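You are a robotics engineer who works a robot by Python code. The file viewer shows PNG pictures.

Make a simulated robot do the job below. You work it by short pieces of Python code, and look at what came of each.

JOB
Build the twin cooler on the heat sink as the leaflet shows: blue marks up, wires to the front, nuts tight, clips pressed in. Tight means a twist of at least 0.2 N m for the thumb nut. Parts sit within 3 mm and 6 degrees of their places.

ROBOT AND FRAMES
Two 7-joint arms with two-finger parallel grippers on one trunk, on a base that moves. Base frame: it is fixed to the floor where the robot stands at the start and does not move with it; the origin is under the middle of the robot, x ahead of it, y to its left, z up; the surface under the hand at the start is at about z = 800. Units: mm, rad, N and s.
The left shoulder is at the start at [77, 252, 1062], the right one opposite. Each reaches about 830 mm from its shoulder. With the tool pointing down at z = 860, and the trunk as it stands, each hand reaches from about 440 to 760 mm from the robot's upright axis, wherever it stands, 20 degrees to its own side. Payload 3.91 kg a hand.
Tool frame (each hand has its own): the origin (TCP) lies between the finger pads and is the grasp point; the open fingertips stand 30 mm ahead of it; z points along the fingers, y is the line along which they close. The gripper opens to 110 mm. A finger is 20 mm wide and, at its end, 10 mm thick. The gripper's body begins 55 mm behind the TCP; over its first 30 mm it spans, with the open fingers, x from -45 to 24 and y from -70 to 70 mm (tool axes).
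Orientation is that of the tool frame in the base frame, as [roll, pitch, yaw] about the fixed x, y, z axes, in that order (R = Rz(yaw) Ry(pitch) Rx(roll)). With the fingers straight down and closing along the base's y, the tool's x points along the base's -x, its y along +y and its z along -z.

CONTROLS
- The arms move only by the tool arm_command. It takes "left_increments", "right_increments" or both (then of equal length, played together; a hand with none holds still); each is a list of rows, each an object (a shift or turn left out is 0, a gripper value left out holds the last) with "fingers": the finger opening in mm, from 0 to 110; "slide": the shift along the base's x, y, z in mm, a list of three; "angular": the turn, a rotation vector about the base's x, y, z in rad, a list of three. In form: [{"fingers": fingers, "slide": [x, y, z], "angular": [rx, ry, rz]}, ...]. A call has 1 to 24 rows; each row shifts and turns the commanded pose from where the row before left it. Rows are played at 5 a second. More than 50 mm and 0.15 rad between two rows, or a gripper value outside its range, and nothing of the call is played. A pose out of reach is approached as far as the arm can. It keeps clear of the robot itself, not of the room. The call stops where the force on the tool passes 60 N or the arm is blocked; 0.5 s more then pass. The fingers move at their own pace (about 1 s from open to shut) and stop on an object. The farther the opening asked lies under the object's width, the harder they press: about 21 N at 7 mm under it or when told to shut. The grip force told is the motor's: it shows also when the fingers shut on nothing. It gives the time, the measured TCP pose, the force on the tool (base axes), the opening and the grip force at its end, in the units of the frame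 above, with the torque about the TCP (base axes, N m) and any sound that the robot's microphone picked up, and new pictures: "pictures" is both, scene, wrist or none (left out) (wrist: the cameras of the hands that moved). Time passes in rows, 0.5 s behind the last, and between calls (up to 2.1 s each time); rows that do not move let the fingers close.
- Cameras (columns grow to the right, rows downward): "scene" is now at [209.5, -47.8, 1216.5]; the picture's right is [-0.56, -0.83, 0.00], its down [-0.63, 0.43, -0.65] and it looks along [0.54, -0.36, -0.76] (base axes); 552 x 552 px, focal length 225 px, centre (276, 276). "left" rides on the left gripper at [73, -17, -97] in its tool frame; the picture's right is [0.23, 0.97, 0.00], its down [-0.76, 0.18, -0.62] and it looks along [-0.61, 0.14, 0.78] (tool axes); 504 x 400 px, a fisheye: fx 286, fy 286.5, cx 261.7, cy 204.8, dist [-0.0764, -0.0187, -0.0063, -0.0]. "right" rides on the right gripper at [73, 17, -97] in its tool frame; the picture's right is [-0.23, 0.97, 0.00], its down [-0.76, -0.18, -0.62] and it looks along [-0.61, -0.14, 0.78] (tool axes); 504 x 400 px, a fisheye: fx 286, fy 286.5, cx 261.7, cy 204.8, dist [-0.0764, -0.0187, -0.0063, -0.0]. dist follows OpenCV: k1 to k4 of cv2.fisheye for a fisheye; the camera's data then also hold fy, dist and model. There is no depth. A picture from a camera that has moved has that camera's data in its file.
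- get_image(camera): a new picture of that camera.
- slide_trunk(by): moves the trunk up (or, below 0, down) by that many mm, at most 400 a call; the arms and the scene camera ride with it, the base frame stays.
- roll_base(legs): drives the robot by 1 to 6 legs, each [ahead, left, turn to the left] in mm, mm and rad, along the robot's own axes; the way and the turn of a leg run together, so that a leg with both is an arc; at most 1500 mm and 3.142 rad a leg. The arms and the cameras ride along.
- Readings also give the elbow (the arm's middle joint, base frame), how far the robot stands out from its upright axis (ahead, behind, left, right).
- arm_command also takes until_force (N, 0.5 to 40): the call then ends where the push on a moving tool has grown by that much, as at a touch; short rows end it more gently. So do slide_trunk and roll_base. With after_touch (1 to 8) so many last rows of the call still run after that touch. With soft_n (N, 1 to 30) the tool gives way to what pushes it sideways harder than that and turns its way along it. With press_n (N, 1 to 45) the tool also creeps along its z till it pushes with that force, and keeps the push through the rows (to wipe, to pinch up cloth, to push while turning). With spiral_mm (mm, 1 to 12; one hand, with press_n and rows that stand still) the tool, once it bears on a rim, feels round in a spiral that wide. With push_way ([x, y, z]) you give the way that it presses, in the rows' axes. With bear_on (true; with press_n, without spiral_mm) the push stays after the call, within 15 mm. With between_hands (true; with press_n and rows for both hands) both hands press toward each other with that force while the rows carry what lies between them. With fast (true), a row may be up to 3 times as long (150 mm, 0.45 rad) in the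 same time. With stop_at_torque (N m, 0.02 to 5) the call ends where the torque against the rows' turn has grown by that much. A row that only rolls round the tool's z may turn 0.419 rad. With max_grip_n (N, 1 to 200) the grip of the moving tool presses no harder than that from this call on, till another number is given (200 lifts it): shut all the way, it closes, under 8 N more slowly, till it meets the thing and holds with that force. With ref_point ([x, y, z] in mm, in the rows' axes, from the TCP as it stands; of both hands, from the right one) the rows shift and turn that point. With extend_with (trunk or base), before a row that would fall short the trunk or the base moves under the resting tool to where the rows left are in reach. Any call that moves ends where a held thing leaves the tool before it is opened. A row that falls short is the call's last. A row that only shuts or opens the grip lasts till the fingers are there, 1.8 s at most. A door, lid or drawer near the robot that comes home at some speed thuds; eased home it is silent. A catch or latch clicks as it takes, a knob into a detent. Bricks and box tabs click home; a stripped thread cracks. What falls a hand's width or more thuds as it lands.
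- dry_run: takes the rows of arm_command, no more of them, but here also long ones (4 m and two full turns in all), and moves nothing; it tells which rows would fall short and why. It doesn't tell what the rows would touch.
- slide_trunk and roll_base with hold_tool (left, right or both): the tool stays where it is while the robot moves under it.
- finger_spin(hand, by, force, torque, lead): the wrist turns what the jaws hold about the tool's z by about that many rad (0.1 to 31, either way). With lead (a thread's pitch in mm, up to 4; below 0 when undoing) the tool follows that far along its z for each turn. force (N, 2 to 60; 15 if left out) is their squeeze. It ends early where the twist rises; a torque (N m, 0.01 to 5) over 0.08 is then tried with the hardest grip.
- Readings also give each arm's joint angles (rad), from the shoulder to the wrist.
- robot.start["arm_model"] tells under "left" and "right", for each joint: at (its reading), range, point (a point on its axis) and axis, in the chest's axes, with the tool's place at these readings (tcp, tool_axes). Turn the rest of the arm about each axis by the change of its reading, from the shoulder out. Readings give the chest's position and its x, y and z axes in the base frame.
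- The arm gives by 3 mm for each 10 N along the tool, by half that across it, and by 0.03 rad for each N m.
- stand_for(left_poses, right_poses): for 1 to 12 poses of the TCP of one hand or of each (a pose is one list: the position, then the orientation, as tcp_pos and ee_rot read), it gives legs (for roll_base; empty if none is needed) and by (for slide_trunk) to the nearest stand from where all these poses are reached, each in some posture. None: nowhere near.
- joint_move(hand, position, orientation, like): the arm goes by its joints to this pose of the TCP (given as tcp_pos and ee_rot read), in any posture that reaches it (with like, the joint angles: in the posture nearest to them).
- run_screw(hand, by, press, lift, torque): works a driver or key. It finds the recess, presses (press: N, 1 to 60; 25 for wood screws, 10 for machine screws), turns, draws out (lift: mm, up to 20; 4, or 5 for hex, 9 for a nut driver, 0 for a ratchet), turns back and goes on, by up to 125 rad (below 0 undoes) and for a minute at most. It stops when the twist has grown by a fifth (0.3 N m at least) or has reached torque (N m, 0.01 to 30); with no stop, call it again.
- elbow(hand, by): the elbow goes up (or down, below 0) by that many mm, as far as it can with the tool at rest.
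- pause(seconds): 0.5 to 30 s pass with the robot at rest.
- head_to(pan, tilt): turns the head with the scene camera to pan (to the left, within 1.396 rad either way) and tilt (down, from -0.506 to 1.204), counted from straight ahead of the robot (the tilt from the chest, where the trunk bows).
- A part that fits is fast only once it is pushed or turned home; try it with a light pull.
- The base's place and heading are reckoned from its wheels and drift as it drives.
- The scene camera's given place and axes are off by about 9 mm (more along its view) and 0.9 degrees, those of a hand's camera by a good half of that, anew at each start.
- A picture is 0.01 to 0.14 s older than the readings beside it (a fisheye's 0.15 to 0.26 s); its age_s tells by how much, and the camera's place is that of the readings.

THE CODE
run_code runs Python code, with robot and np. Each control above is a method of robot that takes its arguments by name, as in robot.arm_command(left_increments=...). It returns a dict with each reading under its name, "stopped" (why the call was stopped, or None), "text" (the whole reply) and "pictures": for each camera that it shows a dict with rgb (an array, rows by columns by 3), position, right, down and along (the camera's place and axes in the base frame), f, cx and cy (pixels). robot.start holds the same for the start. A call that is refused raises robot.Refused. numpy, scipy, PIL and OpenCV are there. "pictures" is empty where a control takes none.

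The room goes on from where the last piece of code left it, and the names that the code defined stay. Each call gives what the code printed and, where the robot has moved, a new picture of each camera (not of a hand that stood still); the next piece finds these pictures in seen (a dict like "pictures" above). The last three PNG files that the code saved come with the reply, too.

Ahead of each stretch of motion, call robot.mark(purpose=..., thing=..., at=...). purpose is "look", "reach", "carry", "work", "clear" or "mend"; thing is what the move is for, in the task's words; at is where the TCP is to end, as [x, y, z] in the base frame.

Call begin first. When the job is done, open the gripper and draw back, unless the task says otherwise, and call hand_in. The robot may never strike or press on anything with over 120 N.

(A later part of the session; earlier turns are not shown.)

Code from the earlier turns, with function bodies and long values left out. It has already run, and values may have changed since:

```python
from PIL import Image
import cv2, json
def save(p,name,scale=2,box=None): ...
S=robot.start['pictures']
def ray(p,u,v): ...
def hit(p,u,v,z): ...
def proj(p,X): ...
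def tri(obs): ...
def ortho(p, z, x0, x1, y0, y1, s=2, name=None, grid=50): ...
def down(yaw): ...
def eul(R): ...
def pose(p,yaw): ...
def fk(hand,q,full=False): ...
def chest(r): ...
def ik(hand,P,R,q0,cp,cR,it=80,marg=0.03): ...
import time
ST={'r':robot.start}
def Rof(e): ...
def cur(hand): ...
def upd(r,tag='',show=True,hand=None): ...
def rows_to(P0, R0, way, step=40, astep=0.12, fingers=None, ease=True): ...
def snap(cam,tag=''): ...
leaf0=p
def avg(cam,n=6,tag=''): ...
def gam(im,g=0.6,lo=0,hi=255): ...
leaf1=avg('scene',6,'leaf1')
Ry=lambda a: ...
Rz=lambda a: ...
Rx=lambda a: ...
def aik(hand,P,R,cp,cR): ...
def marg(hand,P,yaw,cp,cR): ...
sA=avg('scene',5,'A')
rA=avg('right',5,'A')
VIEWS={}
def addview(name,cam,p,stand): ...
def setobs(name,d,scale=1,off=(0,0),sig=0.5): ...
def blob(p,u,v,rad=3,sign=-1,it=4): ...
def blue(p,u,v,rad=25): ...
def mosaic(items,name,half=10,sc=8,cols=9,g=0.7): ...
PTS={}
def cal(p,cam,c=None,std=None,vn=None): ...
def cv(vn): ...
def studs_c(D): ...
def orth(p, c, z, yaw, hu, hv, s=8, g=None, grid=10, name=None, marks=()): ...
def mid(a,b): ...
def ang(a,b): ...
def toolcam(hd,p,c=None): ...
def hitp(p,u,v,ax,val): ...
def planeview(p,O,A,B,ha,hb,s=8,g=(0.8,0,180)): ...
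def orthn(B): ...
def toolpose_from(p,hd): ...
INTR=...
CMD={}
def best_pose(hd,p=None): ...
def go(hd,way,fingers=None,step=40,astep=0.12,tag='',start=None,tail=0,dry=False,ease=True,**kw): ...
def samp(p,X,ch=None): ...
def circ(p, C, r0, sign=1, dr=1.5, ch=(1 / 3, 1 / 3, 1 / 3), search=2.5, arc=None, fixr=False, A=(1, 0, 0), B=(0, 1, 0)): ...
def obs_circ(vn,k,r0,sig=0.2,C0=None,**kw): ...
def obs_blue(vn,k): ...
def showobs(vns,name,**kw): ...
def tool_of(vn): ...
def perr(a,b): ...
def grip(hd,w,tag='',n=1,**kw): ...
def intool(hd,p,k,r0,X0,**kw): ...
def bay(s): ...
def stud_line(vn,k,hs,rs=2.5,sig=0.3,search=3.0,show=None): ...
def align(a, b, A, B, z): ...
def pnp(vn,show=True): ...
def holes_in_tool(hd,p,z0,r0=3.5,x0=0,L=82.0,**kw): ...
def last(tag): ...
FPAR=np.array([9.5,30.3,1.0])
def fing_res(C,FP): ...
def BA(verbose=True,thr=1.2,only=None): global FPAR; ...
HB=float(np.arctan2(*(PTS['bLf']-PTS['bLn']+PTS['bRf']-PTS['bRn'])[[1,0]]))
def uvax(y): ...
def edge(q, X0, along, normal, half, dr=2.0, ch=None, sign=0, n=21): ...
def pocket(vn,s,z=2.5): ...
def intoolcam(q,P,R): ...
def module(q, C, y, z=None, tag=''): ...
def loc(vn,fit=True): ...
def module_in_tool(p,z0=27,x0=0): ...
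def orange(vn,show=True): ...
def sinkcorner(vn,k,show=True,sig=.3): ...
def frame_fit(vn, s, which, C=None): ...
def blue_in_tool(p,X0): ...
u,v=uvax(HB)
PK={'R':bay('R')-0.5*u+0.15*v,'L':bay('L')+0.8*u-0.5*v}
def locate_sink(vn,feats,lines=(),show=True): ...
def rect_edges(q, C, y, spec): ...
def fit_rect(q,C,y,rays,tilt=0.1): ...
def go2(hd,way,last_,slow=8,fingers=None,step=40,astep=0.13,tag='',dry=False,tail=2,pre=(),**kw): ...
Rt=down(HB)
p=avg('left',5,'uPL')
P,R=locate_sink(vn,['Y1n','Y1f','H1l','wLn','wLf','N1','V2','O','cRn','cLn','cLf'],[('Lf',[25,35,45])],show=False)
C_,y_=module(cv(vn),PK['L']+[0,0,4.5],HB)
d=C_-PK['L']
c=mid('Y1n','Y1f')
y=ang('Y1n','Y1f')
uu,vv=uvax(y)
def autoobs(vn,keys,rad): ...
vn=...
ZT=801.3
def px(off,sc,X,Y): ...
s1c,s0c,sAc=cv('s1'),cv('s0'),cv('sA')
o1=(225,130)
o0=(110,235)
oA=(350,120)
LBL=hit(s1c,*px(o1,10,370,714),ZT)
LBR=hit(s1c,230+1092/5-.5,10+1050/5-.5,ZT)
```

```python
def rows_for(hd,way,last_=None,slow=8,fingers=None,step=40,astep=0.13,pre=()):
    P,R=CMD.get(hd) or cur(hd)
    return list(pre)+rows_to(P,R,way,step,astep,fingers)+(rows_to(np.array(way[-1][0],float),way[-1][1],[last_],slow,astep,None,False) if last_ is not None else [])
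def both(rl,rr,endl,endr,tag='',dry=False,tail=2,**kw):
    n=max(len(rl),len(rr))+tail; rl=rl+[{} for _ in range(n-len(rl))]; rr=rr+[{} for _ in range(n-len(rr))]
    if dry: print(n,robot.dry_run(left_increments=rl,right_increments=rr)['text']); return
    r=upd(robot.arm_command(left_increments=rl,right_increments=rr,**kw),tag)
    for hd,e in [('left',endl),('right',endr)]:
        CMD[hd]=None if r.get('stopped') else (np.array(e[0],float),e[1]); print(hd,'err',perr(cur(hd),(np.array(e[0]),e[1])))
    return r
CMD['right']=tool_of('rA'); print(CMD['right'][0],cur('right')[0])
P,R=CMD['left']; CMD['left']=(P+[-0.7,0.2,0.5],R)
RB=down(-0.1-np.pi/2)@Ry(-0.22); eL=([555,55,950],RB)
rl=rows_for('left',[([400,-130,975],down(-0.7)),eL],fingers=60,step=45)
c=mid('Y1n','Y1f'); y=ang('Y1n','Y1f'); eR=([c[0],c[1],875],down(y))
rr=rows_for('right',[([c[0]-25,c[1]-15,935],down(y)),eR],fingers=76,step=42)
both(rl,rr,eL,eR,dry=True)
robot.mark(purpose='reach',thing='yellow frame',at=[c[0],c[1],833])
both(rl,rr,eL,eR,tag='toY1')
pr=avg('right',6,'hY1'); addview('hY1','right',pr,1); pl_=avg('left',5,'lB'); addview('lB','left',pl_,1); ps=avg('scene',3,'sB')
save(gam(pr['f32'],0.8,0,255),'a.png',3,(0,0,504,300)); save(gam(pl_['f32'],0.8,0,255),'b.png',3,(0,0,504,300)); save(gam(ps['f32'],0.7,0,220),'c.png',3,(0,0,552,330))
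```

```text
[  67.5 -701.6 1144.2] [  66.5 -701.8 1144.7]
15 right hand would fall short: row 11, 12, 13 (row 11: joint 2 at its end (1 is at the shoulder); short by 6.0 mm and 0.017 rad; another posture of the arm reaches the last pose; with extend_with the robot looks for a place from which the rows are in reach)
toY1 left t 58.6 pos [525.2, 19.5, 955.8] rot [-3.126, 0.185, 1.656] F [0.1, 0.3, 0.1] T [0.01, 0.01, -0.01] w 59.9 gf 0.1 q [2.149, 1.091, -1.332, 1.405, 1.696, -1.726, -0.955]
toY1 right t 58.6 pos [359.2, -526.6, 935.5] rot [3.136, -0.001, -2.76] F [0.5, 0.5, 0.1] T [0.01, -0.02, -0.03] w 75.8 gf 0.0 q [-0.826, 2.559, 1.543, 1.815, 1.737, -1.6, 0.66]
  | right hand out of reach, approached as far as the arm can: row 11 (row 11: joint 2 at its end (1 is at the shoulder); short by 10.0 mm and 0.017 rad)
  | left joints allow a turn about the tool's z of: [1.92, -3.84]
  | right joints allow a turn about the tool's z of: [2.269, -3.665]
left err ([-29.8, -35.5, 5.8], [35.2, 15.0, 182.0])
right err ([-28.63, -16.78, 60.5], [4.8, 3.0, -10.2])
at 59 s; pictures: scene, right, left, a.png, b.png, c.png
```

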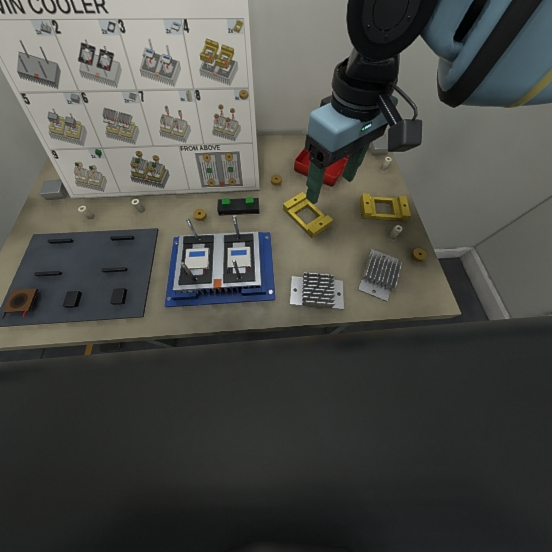

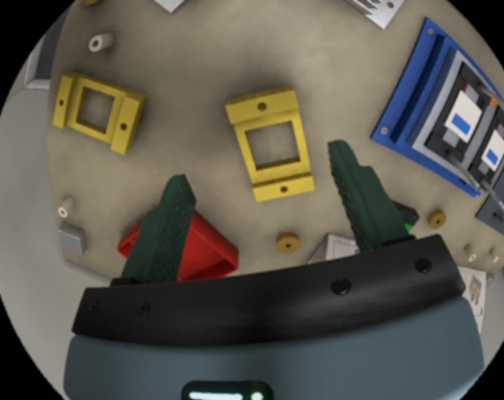

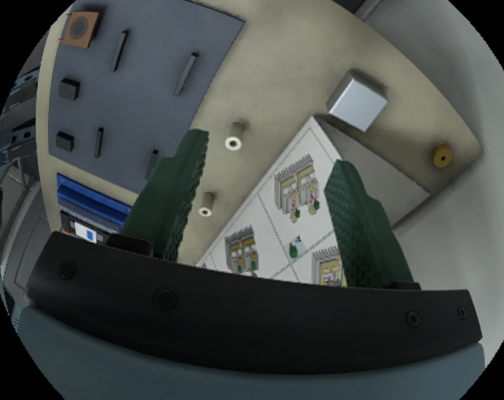

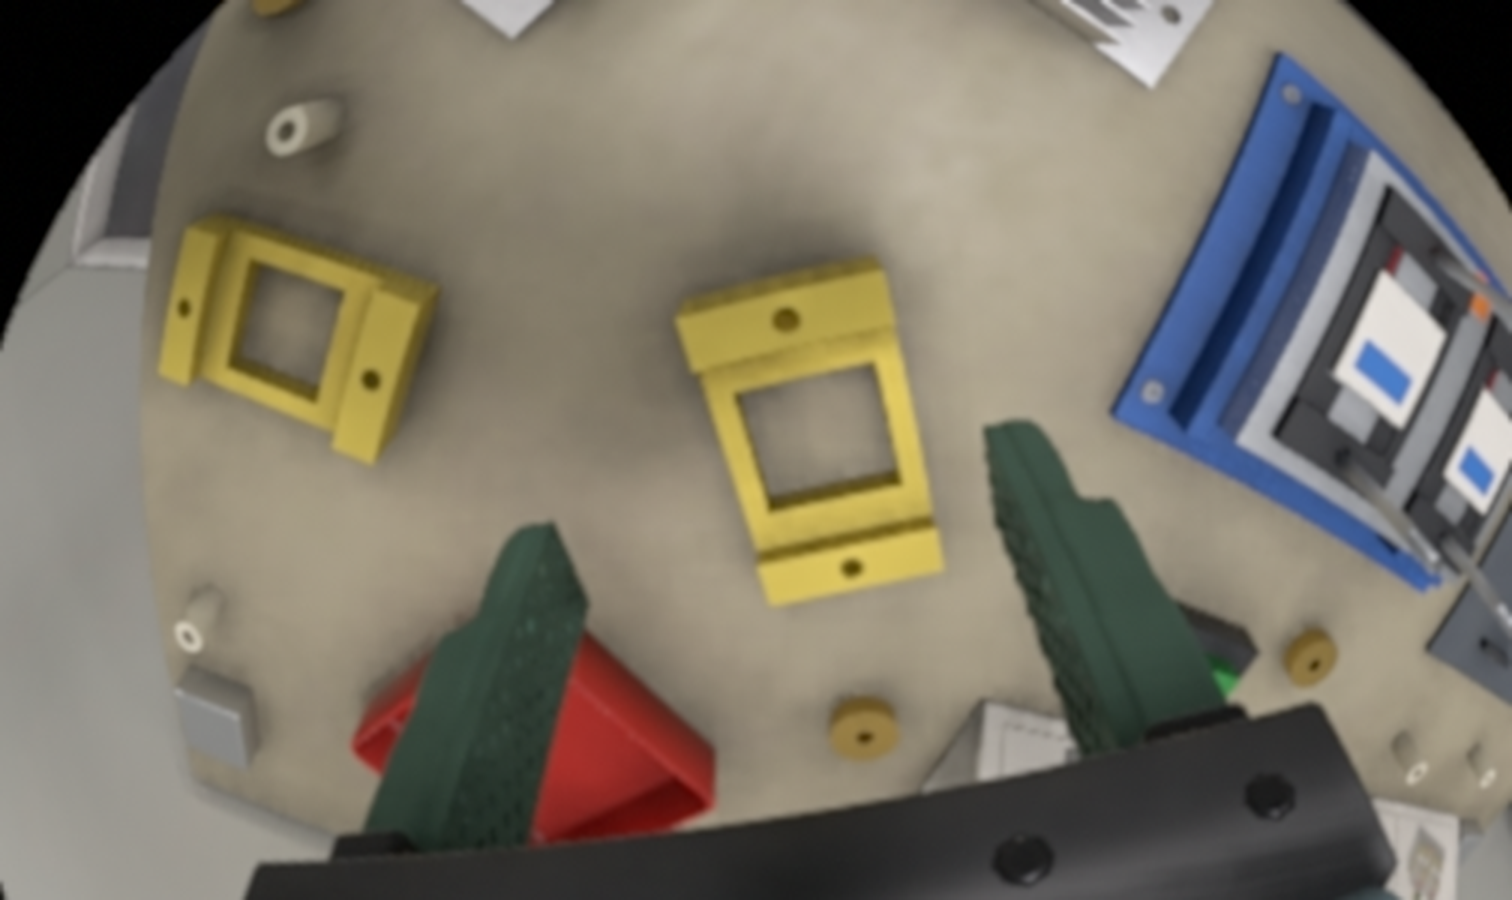

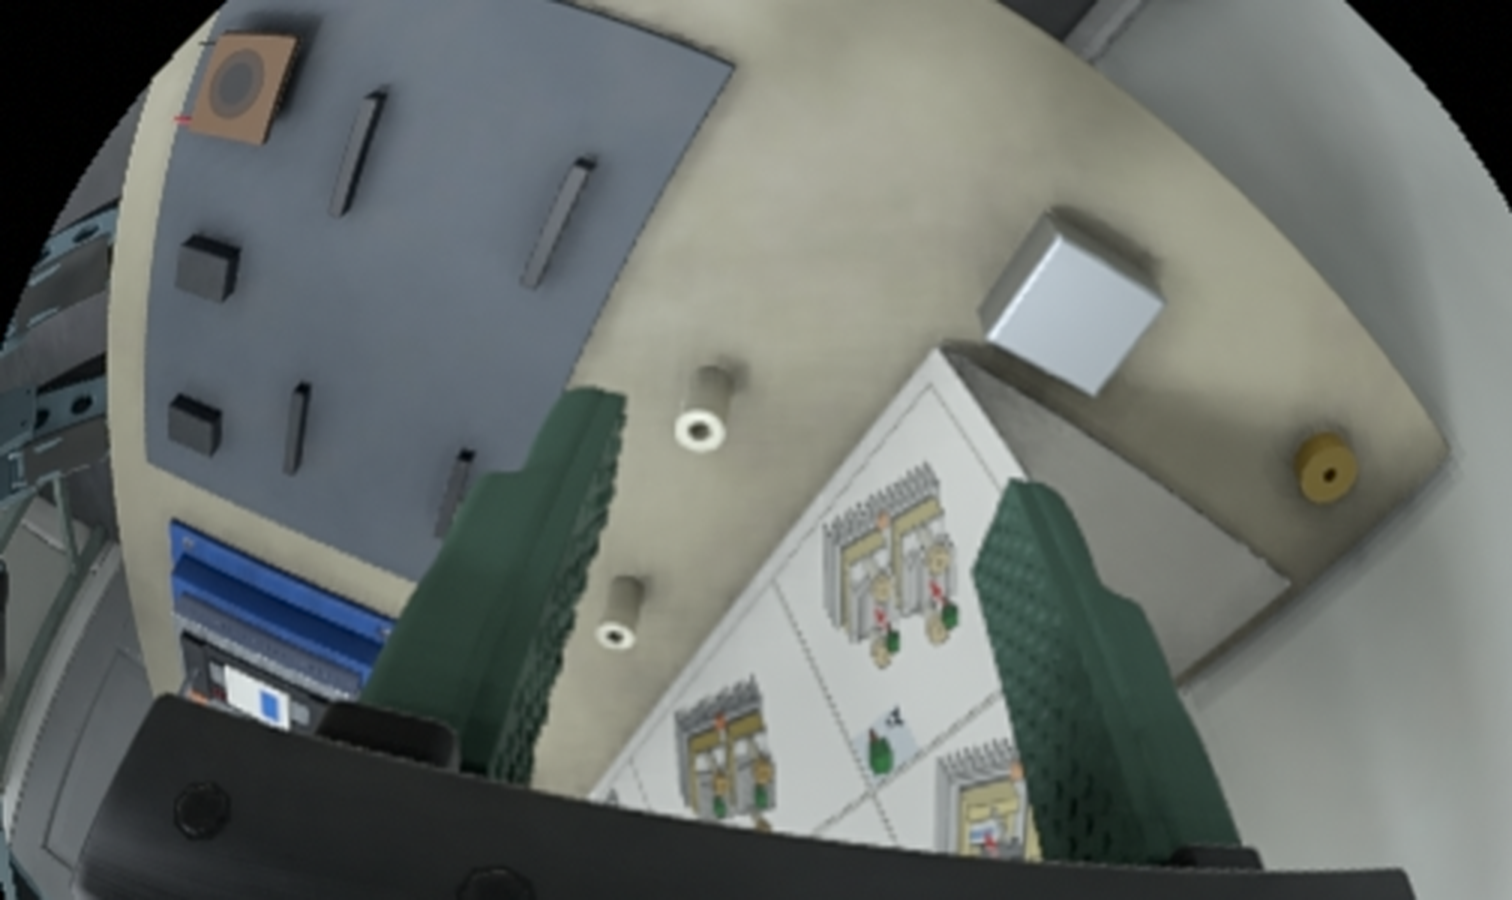

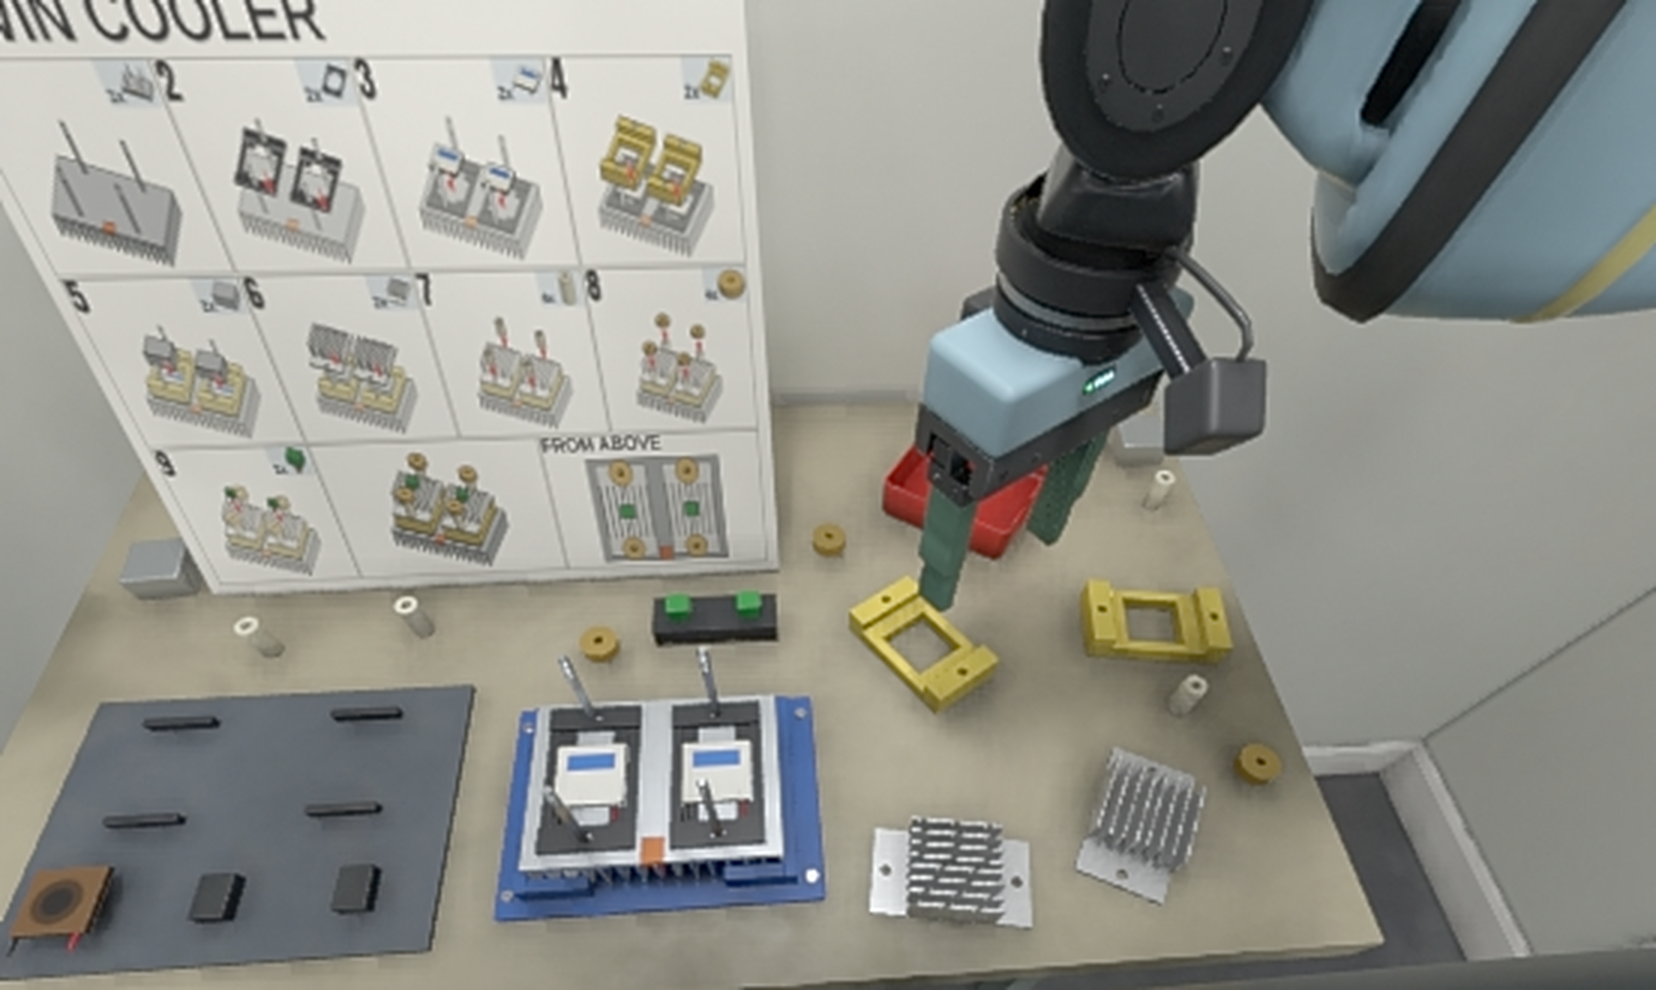

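```python
cp,cR=chest(ST['r']); q0=np.array(ST['r']['right_joint angles']); print(ST['r']['right_elbow'],ST['r']['chest position'])
Q,m,E=aik('right',[c[0],c[1],905],down(y),cp,cR); k=(m>0.1)&(Q[:,5]<0)&(Q[:,1]<1.57)
for q_,m_,e_ in zip(Q[k],m[k],E[k]): print(q_.round(2).tolist(),round(m_,2),e_)
i=np.argmin(np.abs(E[k][:,2]-1100)); q1=Q[k][i]; print('pick',q1.round(2).tolist())
for s in np.linspace(0,1,11):
    P_,R_,pts,_=fk('right',q0+(q1-q0)*s,True); print(round(s,1),cp+cR@P_,(cR@R_)[:,2].round(2).tolist(),cp+cR@pts[3])
```

```text
[177.4, -778.5, 1110.2] [-44.4, -315.9, 1069.5]
[2.83, 0.23, -2.43, 1.7, 2.31, -0.97, 0.34] 0.14 [ 176.5 -671.4 1251.6]
[2.8, 0.26, -2.37, 1.7, 2.24, -1.01, 0.39] 0.17 [ 178.7 -683.  1241.8]
[2.76, 0.3, -2.31, 1.7, 2.18, -1.06, 0.42] 0.21 [ 180.8 -693.9 1231.2]
[2.72, 0.33, -2.25, 1.7, 2.12, -1.1, 0.46] 0.25 [ 183.  -704.  1219.8]
[2.67, 0.36, -2.19, 1.7, 2.06, -1.15, 0.49] 0.29 [ 185.1 -713.3 1207.8]
[2.63, 0.39, -2.13, 1.7, 2.01, -1.2, 0.51] 0.34 [ 187.1 -721.8 1195.2]
[2.58, 0.41, -2.06, 1.7, 1.96, -1.25, 0.54] 0.38 [ 189.  -729.3 1181.9]
[2.53, 0.44, -1.99, 1.7, 1.91, -1.3, 0.56] 0.43 [ 190.9 -735.9 1168.2]
[2.48, 0.46, -1.92, 1.7, 1.86, -1.35, 0.57] 0.49 [ 192.7 -741.6 1154.1]
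[2.43, 0.47, -1.85, 1.7, 1.81, -1.4, 0.59] 0.54 [ 194.4 -746.2 1139.5]
[2.37, 0.48, -1.77, 1.7, 1.77, -1.46, 0.6] 0.55 [ 196.  -749.8 1124.7]
[2.32, 0.49, -1.7, 1.7, 1.72, -1.51, 0.61] 0.5 [ 197.5 -752.4 1109.6]
[2.26, 0.5, -1.62, 1.7, 1.68, -1.56, 0.62] 0.44 [ 198.9 -753.9 1094.4]
[2.2, 0.5, -1.55, 1.7, 1.63, -1.62, 0.62] 0.39 [ 200.1 -754.3 1079.1]
[2.14, 0.49, -1.47, 1.7, 1.59, -1.67, 0.62] 0.34 [ 201.2 -753.7 1063.8]
[2.09, 0.49, -1.4, 1.7, 1.55, -1.72, 0.62] 0.28 [ 202.2 -752.  1048.6]
[2.03, 0.48, -1.32, 1.7, 1.5, -1.78, 0.62] 0.23 [ 203.1 -749.3 1033.5]
[1.98, 0.46, -1.25, 1.7, 1.46, -1.83, 0.62] 0.17 [ 203.8 -745.5 1018.7]
[1.92, 0.44, -1.18, 1.7, 1.41, -1.89, 0.61] 0.12 [ 204.3 -740.7 1004.1]
pick [2.26, 0.5, -1.62, 1.7, 1.68, -1.56, 0.62]
0.0 [ 359.  -525.6  935.1] [-0.0, 0.0, -1.0] [ 179.1 -776.6 1110.3]
0.1 [ 362.4 -667.4  973.2] [0.05, -0.18, -0.98] [ 109.  -822.3 1169. ]
0.2 [ 322.7 -792.9 1004.1] [0.05, -0.25, -0.97] [  25.1 -857.1 1189.5]
0.3 [ 263.2 -879.8  999.7] [0.05, -0.19, -0.98] [ -51.3 -881.1 1168.9]
0.4 [ 220.  -915.9  956.3] [0.07, -0.04, -1.0] [ -99.8 -894.9 1115.6]
0.5 [ 217.9 -899.6  896.2] [0.1, 0.16, -0.98] [-107.  -899.  1047.9]
0.6 [ 255.8 -838.1  850.2] [0.11, 0.34, -0.94] [ -71.2 -893.1  988.5]
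0.7 [ 310.5 -746.3  836.7] [0.06, 0.44, -0.9] [  -2.7 -876.5  957.6]
0.8 [ 354.9 -645.5  852. ] [-0.01, 0.43, -0.9] [  79.2 -847.9  966.7]
0.9 [ 377.7 -559.7  878.7] [-0.05, 0.28, -0.96] [ 152.5 -806.9 1015.9]
1.0 [ 387.8 -509.8  905.1] [0.0, 0.0, -1.0] [ 198.8 -753.9 1094.5]
at 59 s; pictures: none, as the robot has not moved
```

```python
P0=cur('right')[0]; out=[]
for tx in [200,250,300,350]:
  for ty in [-700,-740,-780]:
    for tz in [940,980,1020]:
        Q,m,E=aik('right',[tx,ty,tz],down(0.9),cp,cR); k=np.where((m>0.1)&(Q[:,5]<0)&(Q[:,1]<1.45))[0]
        for i in k:
            q1=Q[i]; path=np.array([cp+cR@fk('right',q0+(q1-q0)*s)[0] for s in np.linspace(0,1,9)])
            d=np.array([tx,ty,tz])-P0; t_=np.clip((path-P0)@d/(d@d),0,1); dev=np.linalg.norm(path-P0-t_[:,None]*d,axis=1).max()
            Ln=np.linalg.norm(np.diff(path,axis=0),axis=1).sum()+np.linalg.norm(np.array([tx,ty,tz])-[362,-684,880])
            out.append((round(Ln),round(dev),round(path[:,2].min()),tx,ty,tz,q1.round(2).tolist(),E[i].round().tolist()))
ok=[o for o in out if o[2]>=900 and o[1]<200]; ok.sort(); print(len(ok)); [print(o) for o in ok[:8]]
out.sort(key=lambda o:o[1]); [print(o) for o in out[:5]];
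```

```text
67
(758, 119, 935, 200, -780, 940, [1.45, 1.4, -0.58, 2.16, 1.65, -1.89, -0.38], [-67.0, -900.0, 1033.0])
(760, 137, 935, 200, -740, 940, [1.62, 1.35, -0.75, 2.24, 1.68, -1.88, -0.23], [-46.0, -898.0, 1032.0])
(770, 162, 935, 200, -700, 940, [1.76, 1.27, -0.89, 2.31, 1.71, -1.88, -0.07], [-19.0, -895.0, 1032.0])
(785, 147, 935, 200, -740, 940, [1.85, 1.39, -1.01, 2.24, 1.71, -1.82, -0.23], [-52.0, -900.0, 1050.0])
(786, 169, 935, 200, -700, 940, [1.95, 1.31, -1.1, 2.31, 1.73, -1.82, -0.08], [-24.0, -897.0, 1051.0])
(790, 128, 935, 200, -780, 940, [1.72, 1.45, -0.89, 2.16, 1.68, -1.82, -0.38], [-73.0, -901.0, 1050.0])
(791, 194, 927, 250, -700, 940, [1.85, 1.15, -0.99, 2.15, 1.64, -1.9, -0.11], [24.0, -884.0, 1029.0])
(792, 171, 932, 250, -740, 940, [1.79, 1.22, -0.93, 2.08, 1.62, -1.9, -0.25], [0.0, -891.0, 1029.0])
(758, 119, 935, 200, -780, 940, [1.45, 1.4, -0.58, 2.16, 1.65, -1.89, -0.38], [-67.0, -900.0, 1033.0])
(790, 128, 935, 200, -780, 940, [1.72, 1.45, -0.89, 2.16, 1.68, -1.82, -0.38], [-73.0, -901.0, 1050.0])
(850, 129, 935, 200, -780, 980, [2.18, 1.44, -1.25, 2.12, 1.77, -1.88, -0.38], [-67.0, -900.0, 1072.0])
(760, 137, 935, 200, -740, 940, [1.62, 1.35, -0.75, 2.24, 1.68, -1.88, -0.23], [-46.0, -898.0, 1032.0])
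(821, 143, 935, 200, -740, 980, [2.17, 1.37, -1.22, 2.2, 1.81, -1.87, -0.23], [-46.0, -899.0, 1072.0])
at 59 s; pictures: none, as the robot has not moved
```

```python
tp=[230,-720,948]
robot.mark(purpose='mend',thing='right arm posture, on the way to the yellow frame',at=tp)
try:
    r=upd(robot.joint_move(hand='right',position=tp,orientation=[float(a_) for a_ in eul(down(0.9))],like=[1.85,1.25,-1.0,2.18,1.68,-1.86,-0.17]),'flip')
    CMD['right']=(np.array(tp,float),down(0.9))
    c2=mid('Y2r','Y2l'); y2=ang('Y2r','Y2l'); print(c2,y2)
    go2('right',[([c2[0]-10,c2[1]-3,910],down(y2)),([c2[0],c2[1],872],down(y2))],None,dry=True)
except robot.Refused as e: print('refused',e)
```

```text
flip left t 64.8 pos [525.5, 19.5, 955.6] rot [-3.126, 0.183, 1.658] F [0.5, 0.0, 0.2] T [-0.02, 0.02, -0.03] w 59.9 gf 0.1 q [2.143, 1.093, -1.325, 1.407, 1.693, -1.728, -0.951]
flip right t 64.8 pos [230.0, -719.9, 947.2] rot [3.14, 0.003, -2.243] F [-0.2, 0.0, 0.3] T [0.01, 0.0, 0.01] w 75.8 gf 0.0 q [1.817, 1.236, -0.932, 2.178, 1.679, -1.904, -0.162]
[ 362.6 -683.7  819.6] 1.225896288378872
8 every row is in reach
at 65 s; pictures: scene, right
```

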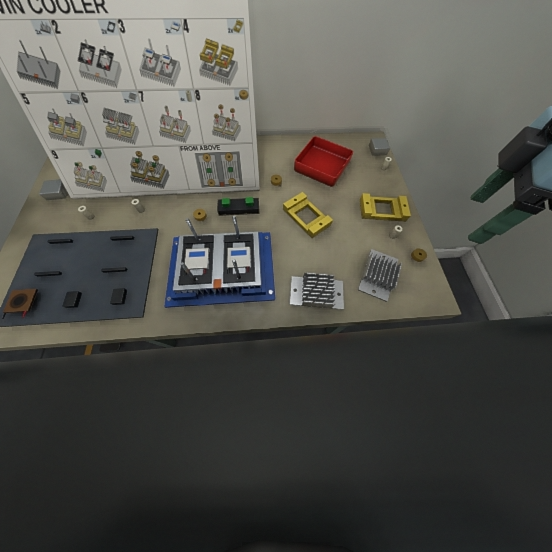

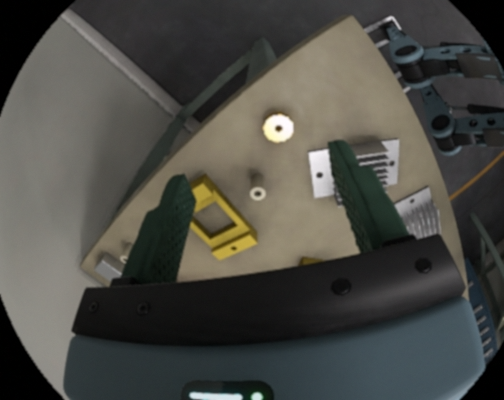

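```python
pr=avg('right',6,'rF'); addview('rF','right',pr,1)
robot.mark(purpose='reach',thing='yellow frame',at=[c2[0],c2[1],833])
go2('right',[([c2[0]-10,c2[1]-3,910],down(y2)),([c2[0],c2[1],868],down(y2))],None,tag='toY2')
pr=avg('right',6,'hY2'); addview('hY2','right',pr,1); save(gam(pr['f32'],0.8,0,255),'a.png',3,(0,0,504,300))
def tryobs(vn,keys):
    q=cv(vn)
    for k in keys:
        uv=proj(q,PTS[k])
        if not(6<uv[0]<498 and 6<uv[1]<300): print(vn,k,'out'); continue
        if k[0] in 'YH': obs_circ(vn,k,3.5,search=4,sig=.25)
        elif k[0]=='w': obs_circ(vn,k,3.5,sign=-1,search=4,sig=.3)
        elif k[0]=='V': obs_circ(vn,k,7.5,sign=-1,search=4,sig=.35)
        elif k[0]=='N': obs_circ(vn,k,2.9,search=4,sig=.35)
        elif k=='M3': obs_circ(vn,k,8,search=4,sig=.4)
PTS.setdefault('H2f',hit(cv('rA'),*VIEWS['rA']['obs']['H2f'][:2],PTS['H1l'][2]))
tryobs('hY1',['Y1n','Y1f','Y2l','Y2r','V3','V4','N1','N2','H1l','wRn','wRf','V1','V2']); tryobs('rF',['Y2l','V3','N3','H2n','H2f']); tryobs('hY2',['Y2l','Y2r','V3','N3','H2f','Y1n','Y1f','V4'])
tryobs('lB',['V1','V2','M3'])
showobs(['hY1','rF','hY2','lB'],'b.png',half=12,sc=7,cols=9,g=1)
```

```text
toY2 right t 66.5 pos [363.5, -683.8, 867.7] rot [3.139, 0.0, -1.914] F [-0.1, -0.1, -0.6] T [-0.03, 0.02, -0.01] w 75.8 gf 0.1 q [1.883, 0.88, -1.229, 1.759, 1.442, -1.744, -0.576]
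  | right joints allow a turn about the tool's z of: [3.665, -2.443]
  err ([0.92, -0.15, -0.3], [0.9, 2.4, 1.7])
hY1 Y1n d [0.01, 0.29, 0.0] r 3.47 e 0.08
hY1 Y1f d [0.29, 0.5, 0.0] r 3.19 e 0.14
hY1 Y2l d [0.35, 0.36, 0.0] r 3.15 e 0.14
hY1 Y2r d [0.71, 0.63, 0.0] r 3.13 e 0.16
hY1 V3 d [0.34, 0.67, 0.0] r 7.66 e 0.14
hY1 V4 d [1.16, 0.49, 0.0] r 7.98 e 0.29
hY1 N1 d [0.27, 1.29, 0.0] r 2.54 e 0.12
hY1 N2 d [0.76, 1.0, 0.0] r 2.45 e 0.09
hY1 H1l out
hY1 wRn d [-0.38, -0.98, 0.0] r 3.36 e 0.16
hY1 wRf d [0.98, -1.94, 0.0] r 3.61 e 0.11
hY1 V1 d [0.3, 2.36, 0.0] r 8.29 e 0.38
hY1 V2 d [-0.51, 4.25, 0.0] r 8.07 e 0.41
rF Y2l d [-2.19, 0.22, 0.0] r 2.78 e 0.19
rF V3 d [-1.56, 0.07, 0.0] r 7.47 e 0.16
rF N3 d [-0.92, 0.02, 0.0] r 2.73 e 0.13
rF H2n d [-2.02, -0.1, 0.0] r 2.74 e 0.16
rF H2f d [-1.48, -0.58, 0.0] r 3.12 e 0.14
hY2 Y2l d [4.64, 0.25, 0.0] r 1.92 e 0.15
hY2 Y2r d [3.67, 3.88, 0.0] r 3.96 e 0.35
hY2 V3 d [-0.02, 0.46, 0.0] r 7.41 e 0.05
hY2 N3 d [0.31, 0.73, 0.0] r 2.86 e 0.06
hY2 H2f d [0.14, 0.13, 0.0] r 3.13 e 0.06
hY2 Y1n d [-0.36, 2.52, 0.0] r 3.47 e 0.27
hY2 Y1f out
hY2 V4 d [-0.68, 1.02, 0.0] r 7.56 e 0.14
lB V1 d [-0.15, -1.09, 0.0] r 7.48 e 0.23
lB V2 d [0.13, -0.14, 0.0] r 7.48 e 0.15
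lB M3 d [0.99, 2.52, 0.0] r 8.19 e 0.08
at 67 s; pictures: scene, right, a.png, b.png
```

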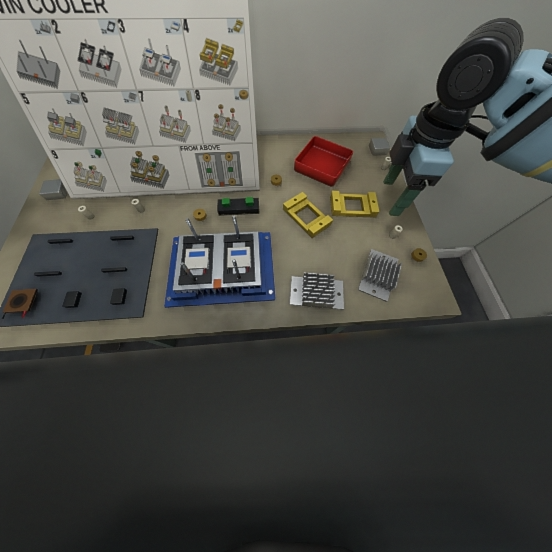

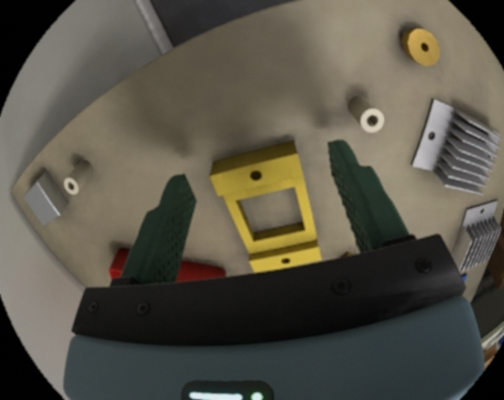

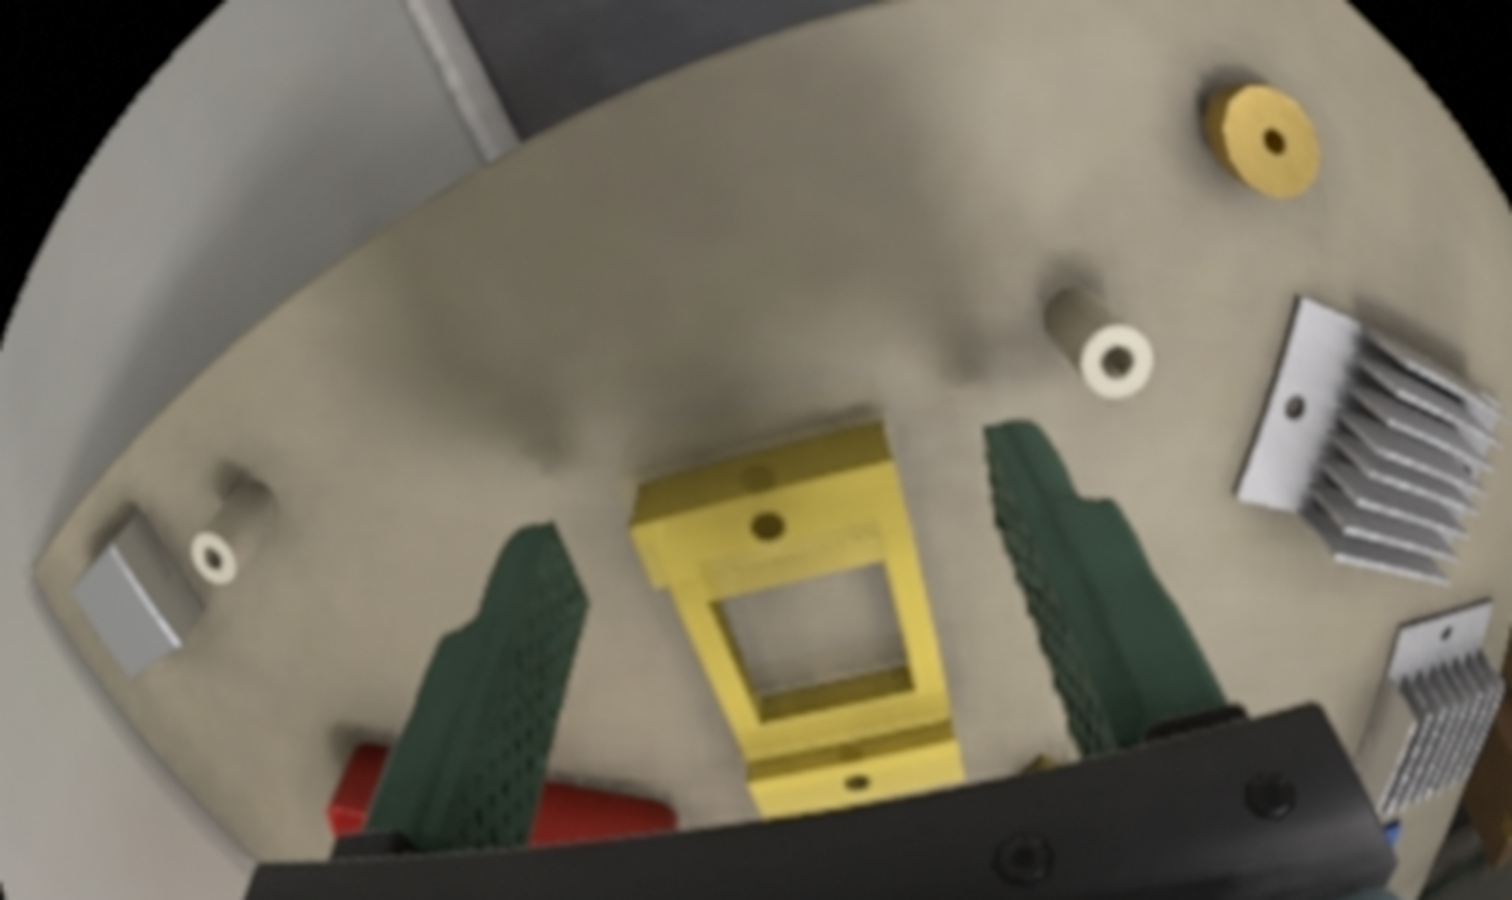

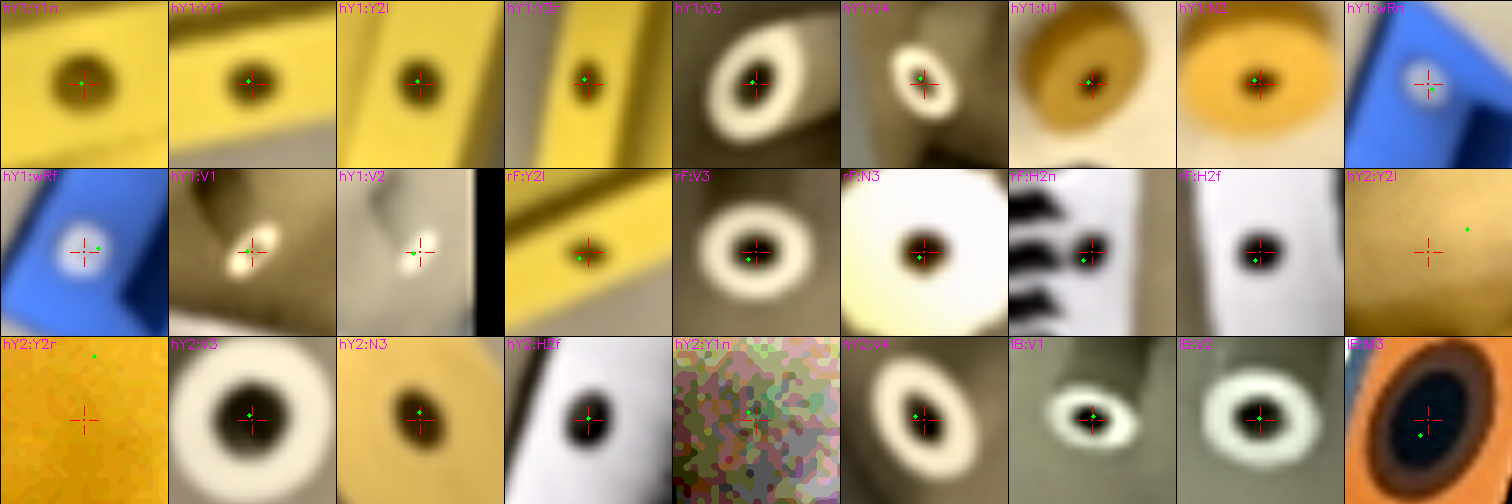

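```python
r=upd(robot.pause(seconds=1.0),'wait',hand='right')
pr=avg('right',6,'hY2'); addview('hY2','right',pr,1); save(gam(pr['f32'],0.8,0,255),'a.png',3,(0,0,504,300))
ps=avg('scene',4,'sC')
Image.fromarray(np.vstack([cv2.resize(q_['rgb'][120:320,160:460],None,fx=3.5,fy=3.5,interpolation=cv2.INTER_CUBIC) for q_ in [last('sB'),ps]])).save('b.png')
tryobs('hY2',['V3','N3','H2f','V4']); q=cv('hY2')
zy=PTS['Y1n'][2]
A_=obs_circ('hY2','Y3r',3.5,C0=hit(q,767/3-.5,526/3-.5,zy),search=4); B_=obs_circ('hY2','Y3l',3.5,C0=hit(q,857/3-.5,783/3-.5,zy),search=4); print(np.linalg.norm(A_-B_),(A_+B_)/2-c2)
```

```text
wait right t 68.0 pos [363.3, -684.0, 867.8] rot [3.139, 0.0, -1.914] F [-0.1, 0.8, 0.8] T [0.0, 0.02, 0.0] w 75.8 gf 0.1 q [1.883, 0.88, -1.229, 1.761, 1.442, -1.744, -0.576]
hY2 V3 d [0.09, 0.45, 0.0] r 7.42 e 0.05
hY2 N3 d [0.45, 0.67, 0.0] r 2.86 e 0.05
hY2 H2f d [0.16, 0.14, 0.0] r 3.13 e 0.07
hY2 V4 d [-0.46, 0.96, 0.0] r 7.55 e 0.13
hY2 Y3r d [ 366.7 -677.5  819.6] r 3.09 e 0.21
hY2 Y3l d [ 396.5 -593.9  819.6] r 4.54 e 0.2
88.7369188881813 [19. 48.  0.]
at 68 s; pictures: scene, a.png, b.png
```

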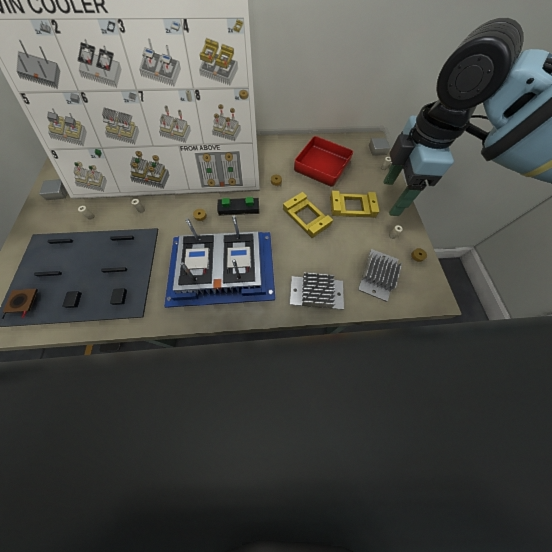

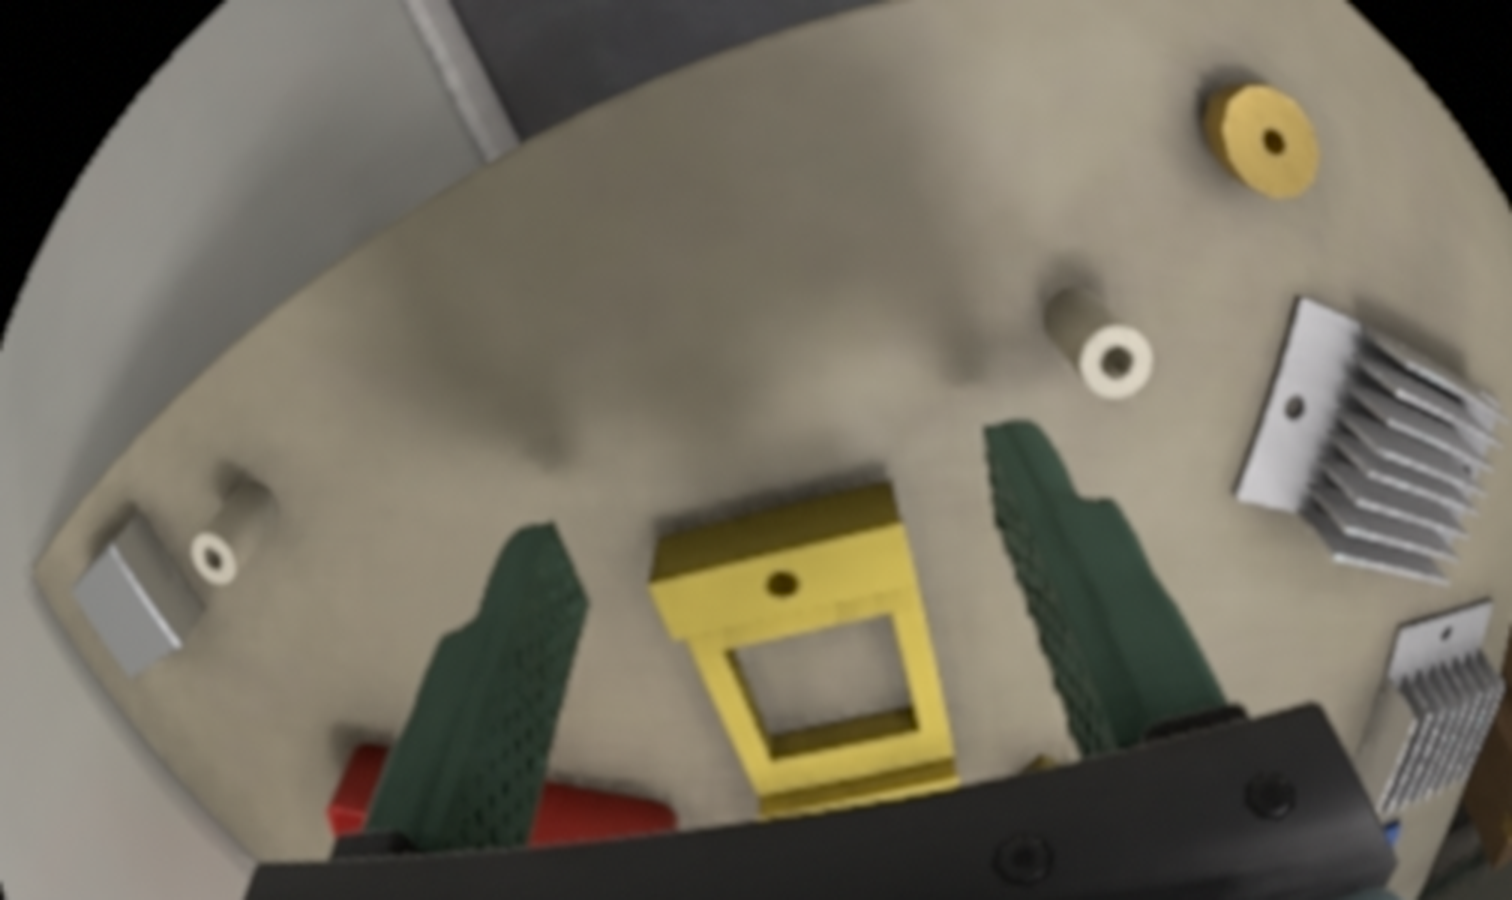

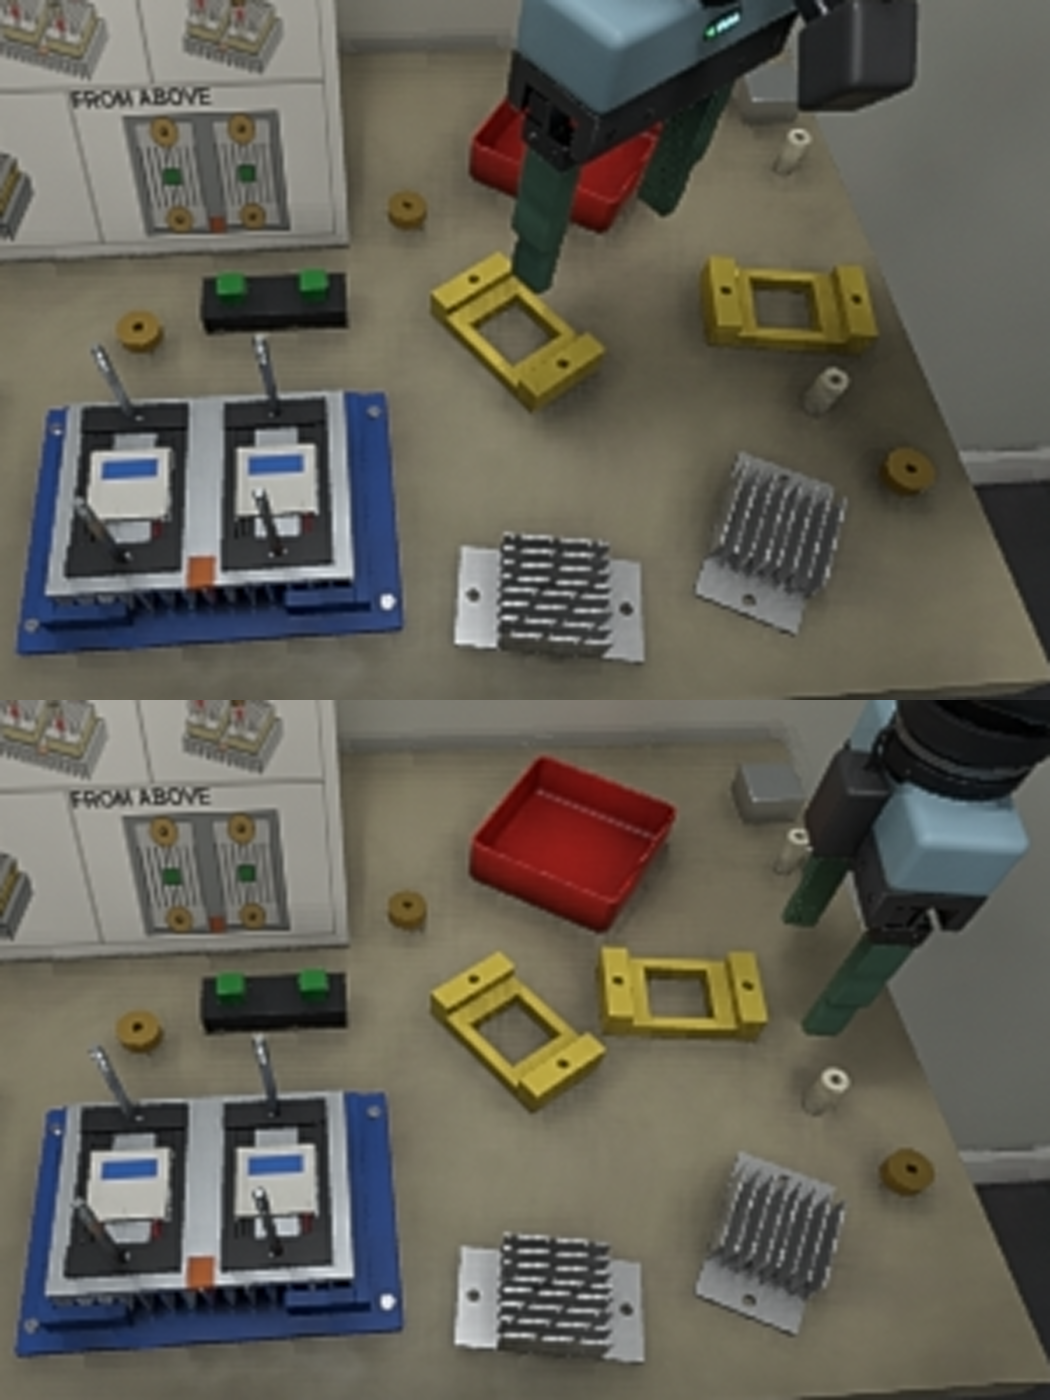

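```python
VIEWS['hY2']['obs'].pop('Y3l'); VIEWS['hY2']['obs'].pop('Y3r')
A_=obs_circ('hY2','Y3r',3.5,C0=hit(q,782/3-.5,583/3-.5,zy),search=3)
addview('sC','scene',ps,1); autoobs('sC',['V1','V2','V3','N1','N2','N3','Y1n','Y1f','H1l','H1r','H2n'],2.2)
for k,uv in [('Y3l',(160+618/3.5-.5,120+281/3.5-.5)),('Y3r',(160+747/3.5-.5,120+286/3.5-.5))]: VIEWS['sC']['obs'][k]=[*blob(ps,*uv,2.2),.3]
setobs('lB',dict(Kfl=(735,66)),3,sig=.7)
obs_circ('lB','N4',2.9,C0=[722,4.8,PTS['N1'][2]],search=4,sig=.3); setobs('s1',dict(N4=(247,228)),10,(225,130),.4); setobs('s0',dict(N4=(306,214)),10,(110,235),.4); setobs('l0',dict(N4=(775,808)),3,sig=.7)
for v_ in ['dM1','aM1','gM1']: VIEWS.pop(v_,None)
tc=toolcam('right',INTR['right']); its=[]
for pp,w in [(last('rF'),75.8),(pr,75.8),(rA,110),(S['right'],110)]:
    for sy,sx in [(-1,1),(-1,-1),(1,1)]:
        uv=proj(tc,[sx*FPAR[0],sy*(w/2+FPAR[2]),FPAR[1]]); its.append((f'{w} {sy} {sx}',pp,*uv)); print(its[-1][0],uv.round(2).tolist())
mosaic(its,'b.png',half=10,sc=12,cols=6,g=1)
t=time.time(); sd=BA(only=['hY1','rF','hY2','lB','sC']); print(time.time()-t)
Y3r=PTS['Y3r']; Y3l=hit(cv('sC'),*VIEWS['sC']['obs']['Y3l'][:2],PTS['Y1n'][2]); print(Y3r,Y3l,np.linalg.norm(Y3r-Y3l),PTS['N4']); loc('hY2')
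```

```text
hY2 Y3r d [ 376.3 -659.4  819.6] r 3.27 e 0.05
lB N4 d [726.9   4.7 813.5] r 3.1 e 0.11
75.8 -1 1 [183.83, 172.98]
75.8 -1 -1 [196.17, 200.33]
75.8 1 1 [326.87, 141.63]
75.8 -1 1 [183.83, 172.98]
75.8 -1 -1 [196.17, 200.33]
75.8 1 1 [326.87, 141.63]
110 -1 1 [157.7, 179.93]
110 -1 -1 [170.85, 205.88]
110 1 1 [358.0, 136.29]
110 -1 1 [157.7, 179.93]
110 -1 -1 [170.85, 205.88]
110 1 1 [358.0, 136.29]
cost 360.2 dof 803 FP [9.65, 29.93, 1.15]
left [-2.38, 0.39, 9.99] mrad [0.0, -4.8, -1.7, 0.5] [0.7, 0.1] sd [0.13, 0.32, 0.38] in tool [65.8, -18.22, -89.14]
right [2.2, -1.26, -5.34] mrad [11.2, -1.3, 10.2, -0.7] [0.2, 0.1] sd [0.31, 0.44, 0.57] in tool [76.4, 20.53, -100.09]
hY1 rms 0.13 vn [0.11, -0.08, -0.19] [-0.4, 0.9, -1.0] [] lines []
lB rms 0.1 vn [-0.15, -0.38, -0.99] [0.3, 0.9, 0.9] [] lines []
rF rms 0.12 vn [0.8, 0.06, 0.41] [0.3, -0.9, -1.1] [] lines []
hY2 rms 0.06 vn [-0.11, -0.63, 0.36] [-0.3, -0.2, 0.1] [] lines []
sC rms 0.08 vn [0.08, 0.03, -0.19] [-0.0, 0.1, 0.0] [] lines []
1.604537010192871
[ 376.4 -659.9  819.6] [ 401.5 -581.9  819.7] 81.94556363424861 [725.5   4.9 812.9]
true [362.51, -684.13, 867.98] true-cmd ([-0.07, -0.48, -0.02], [0.9, 3.3, 1.9])
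at 68 s; pictures: b.png
```

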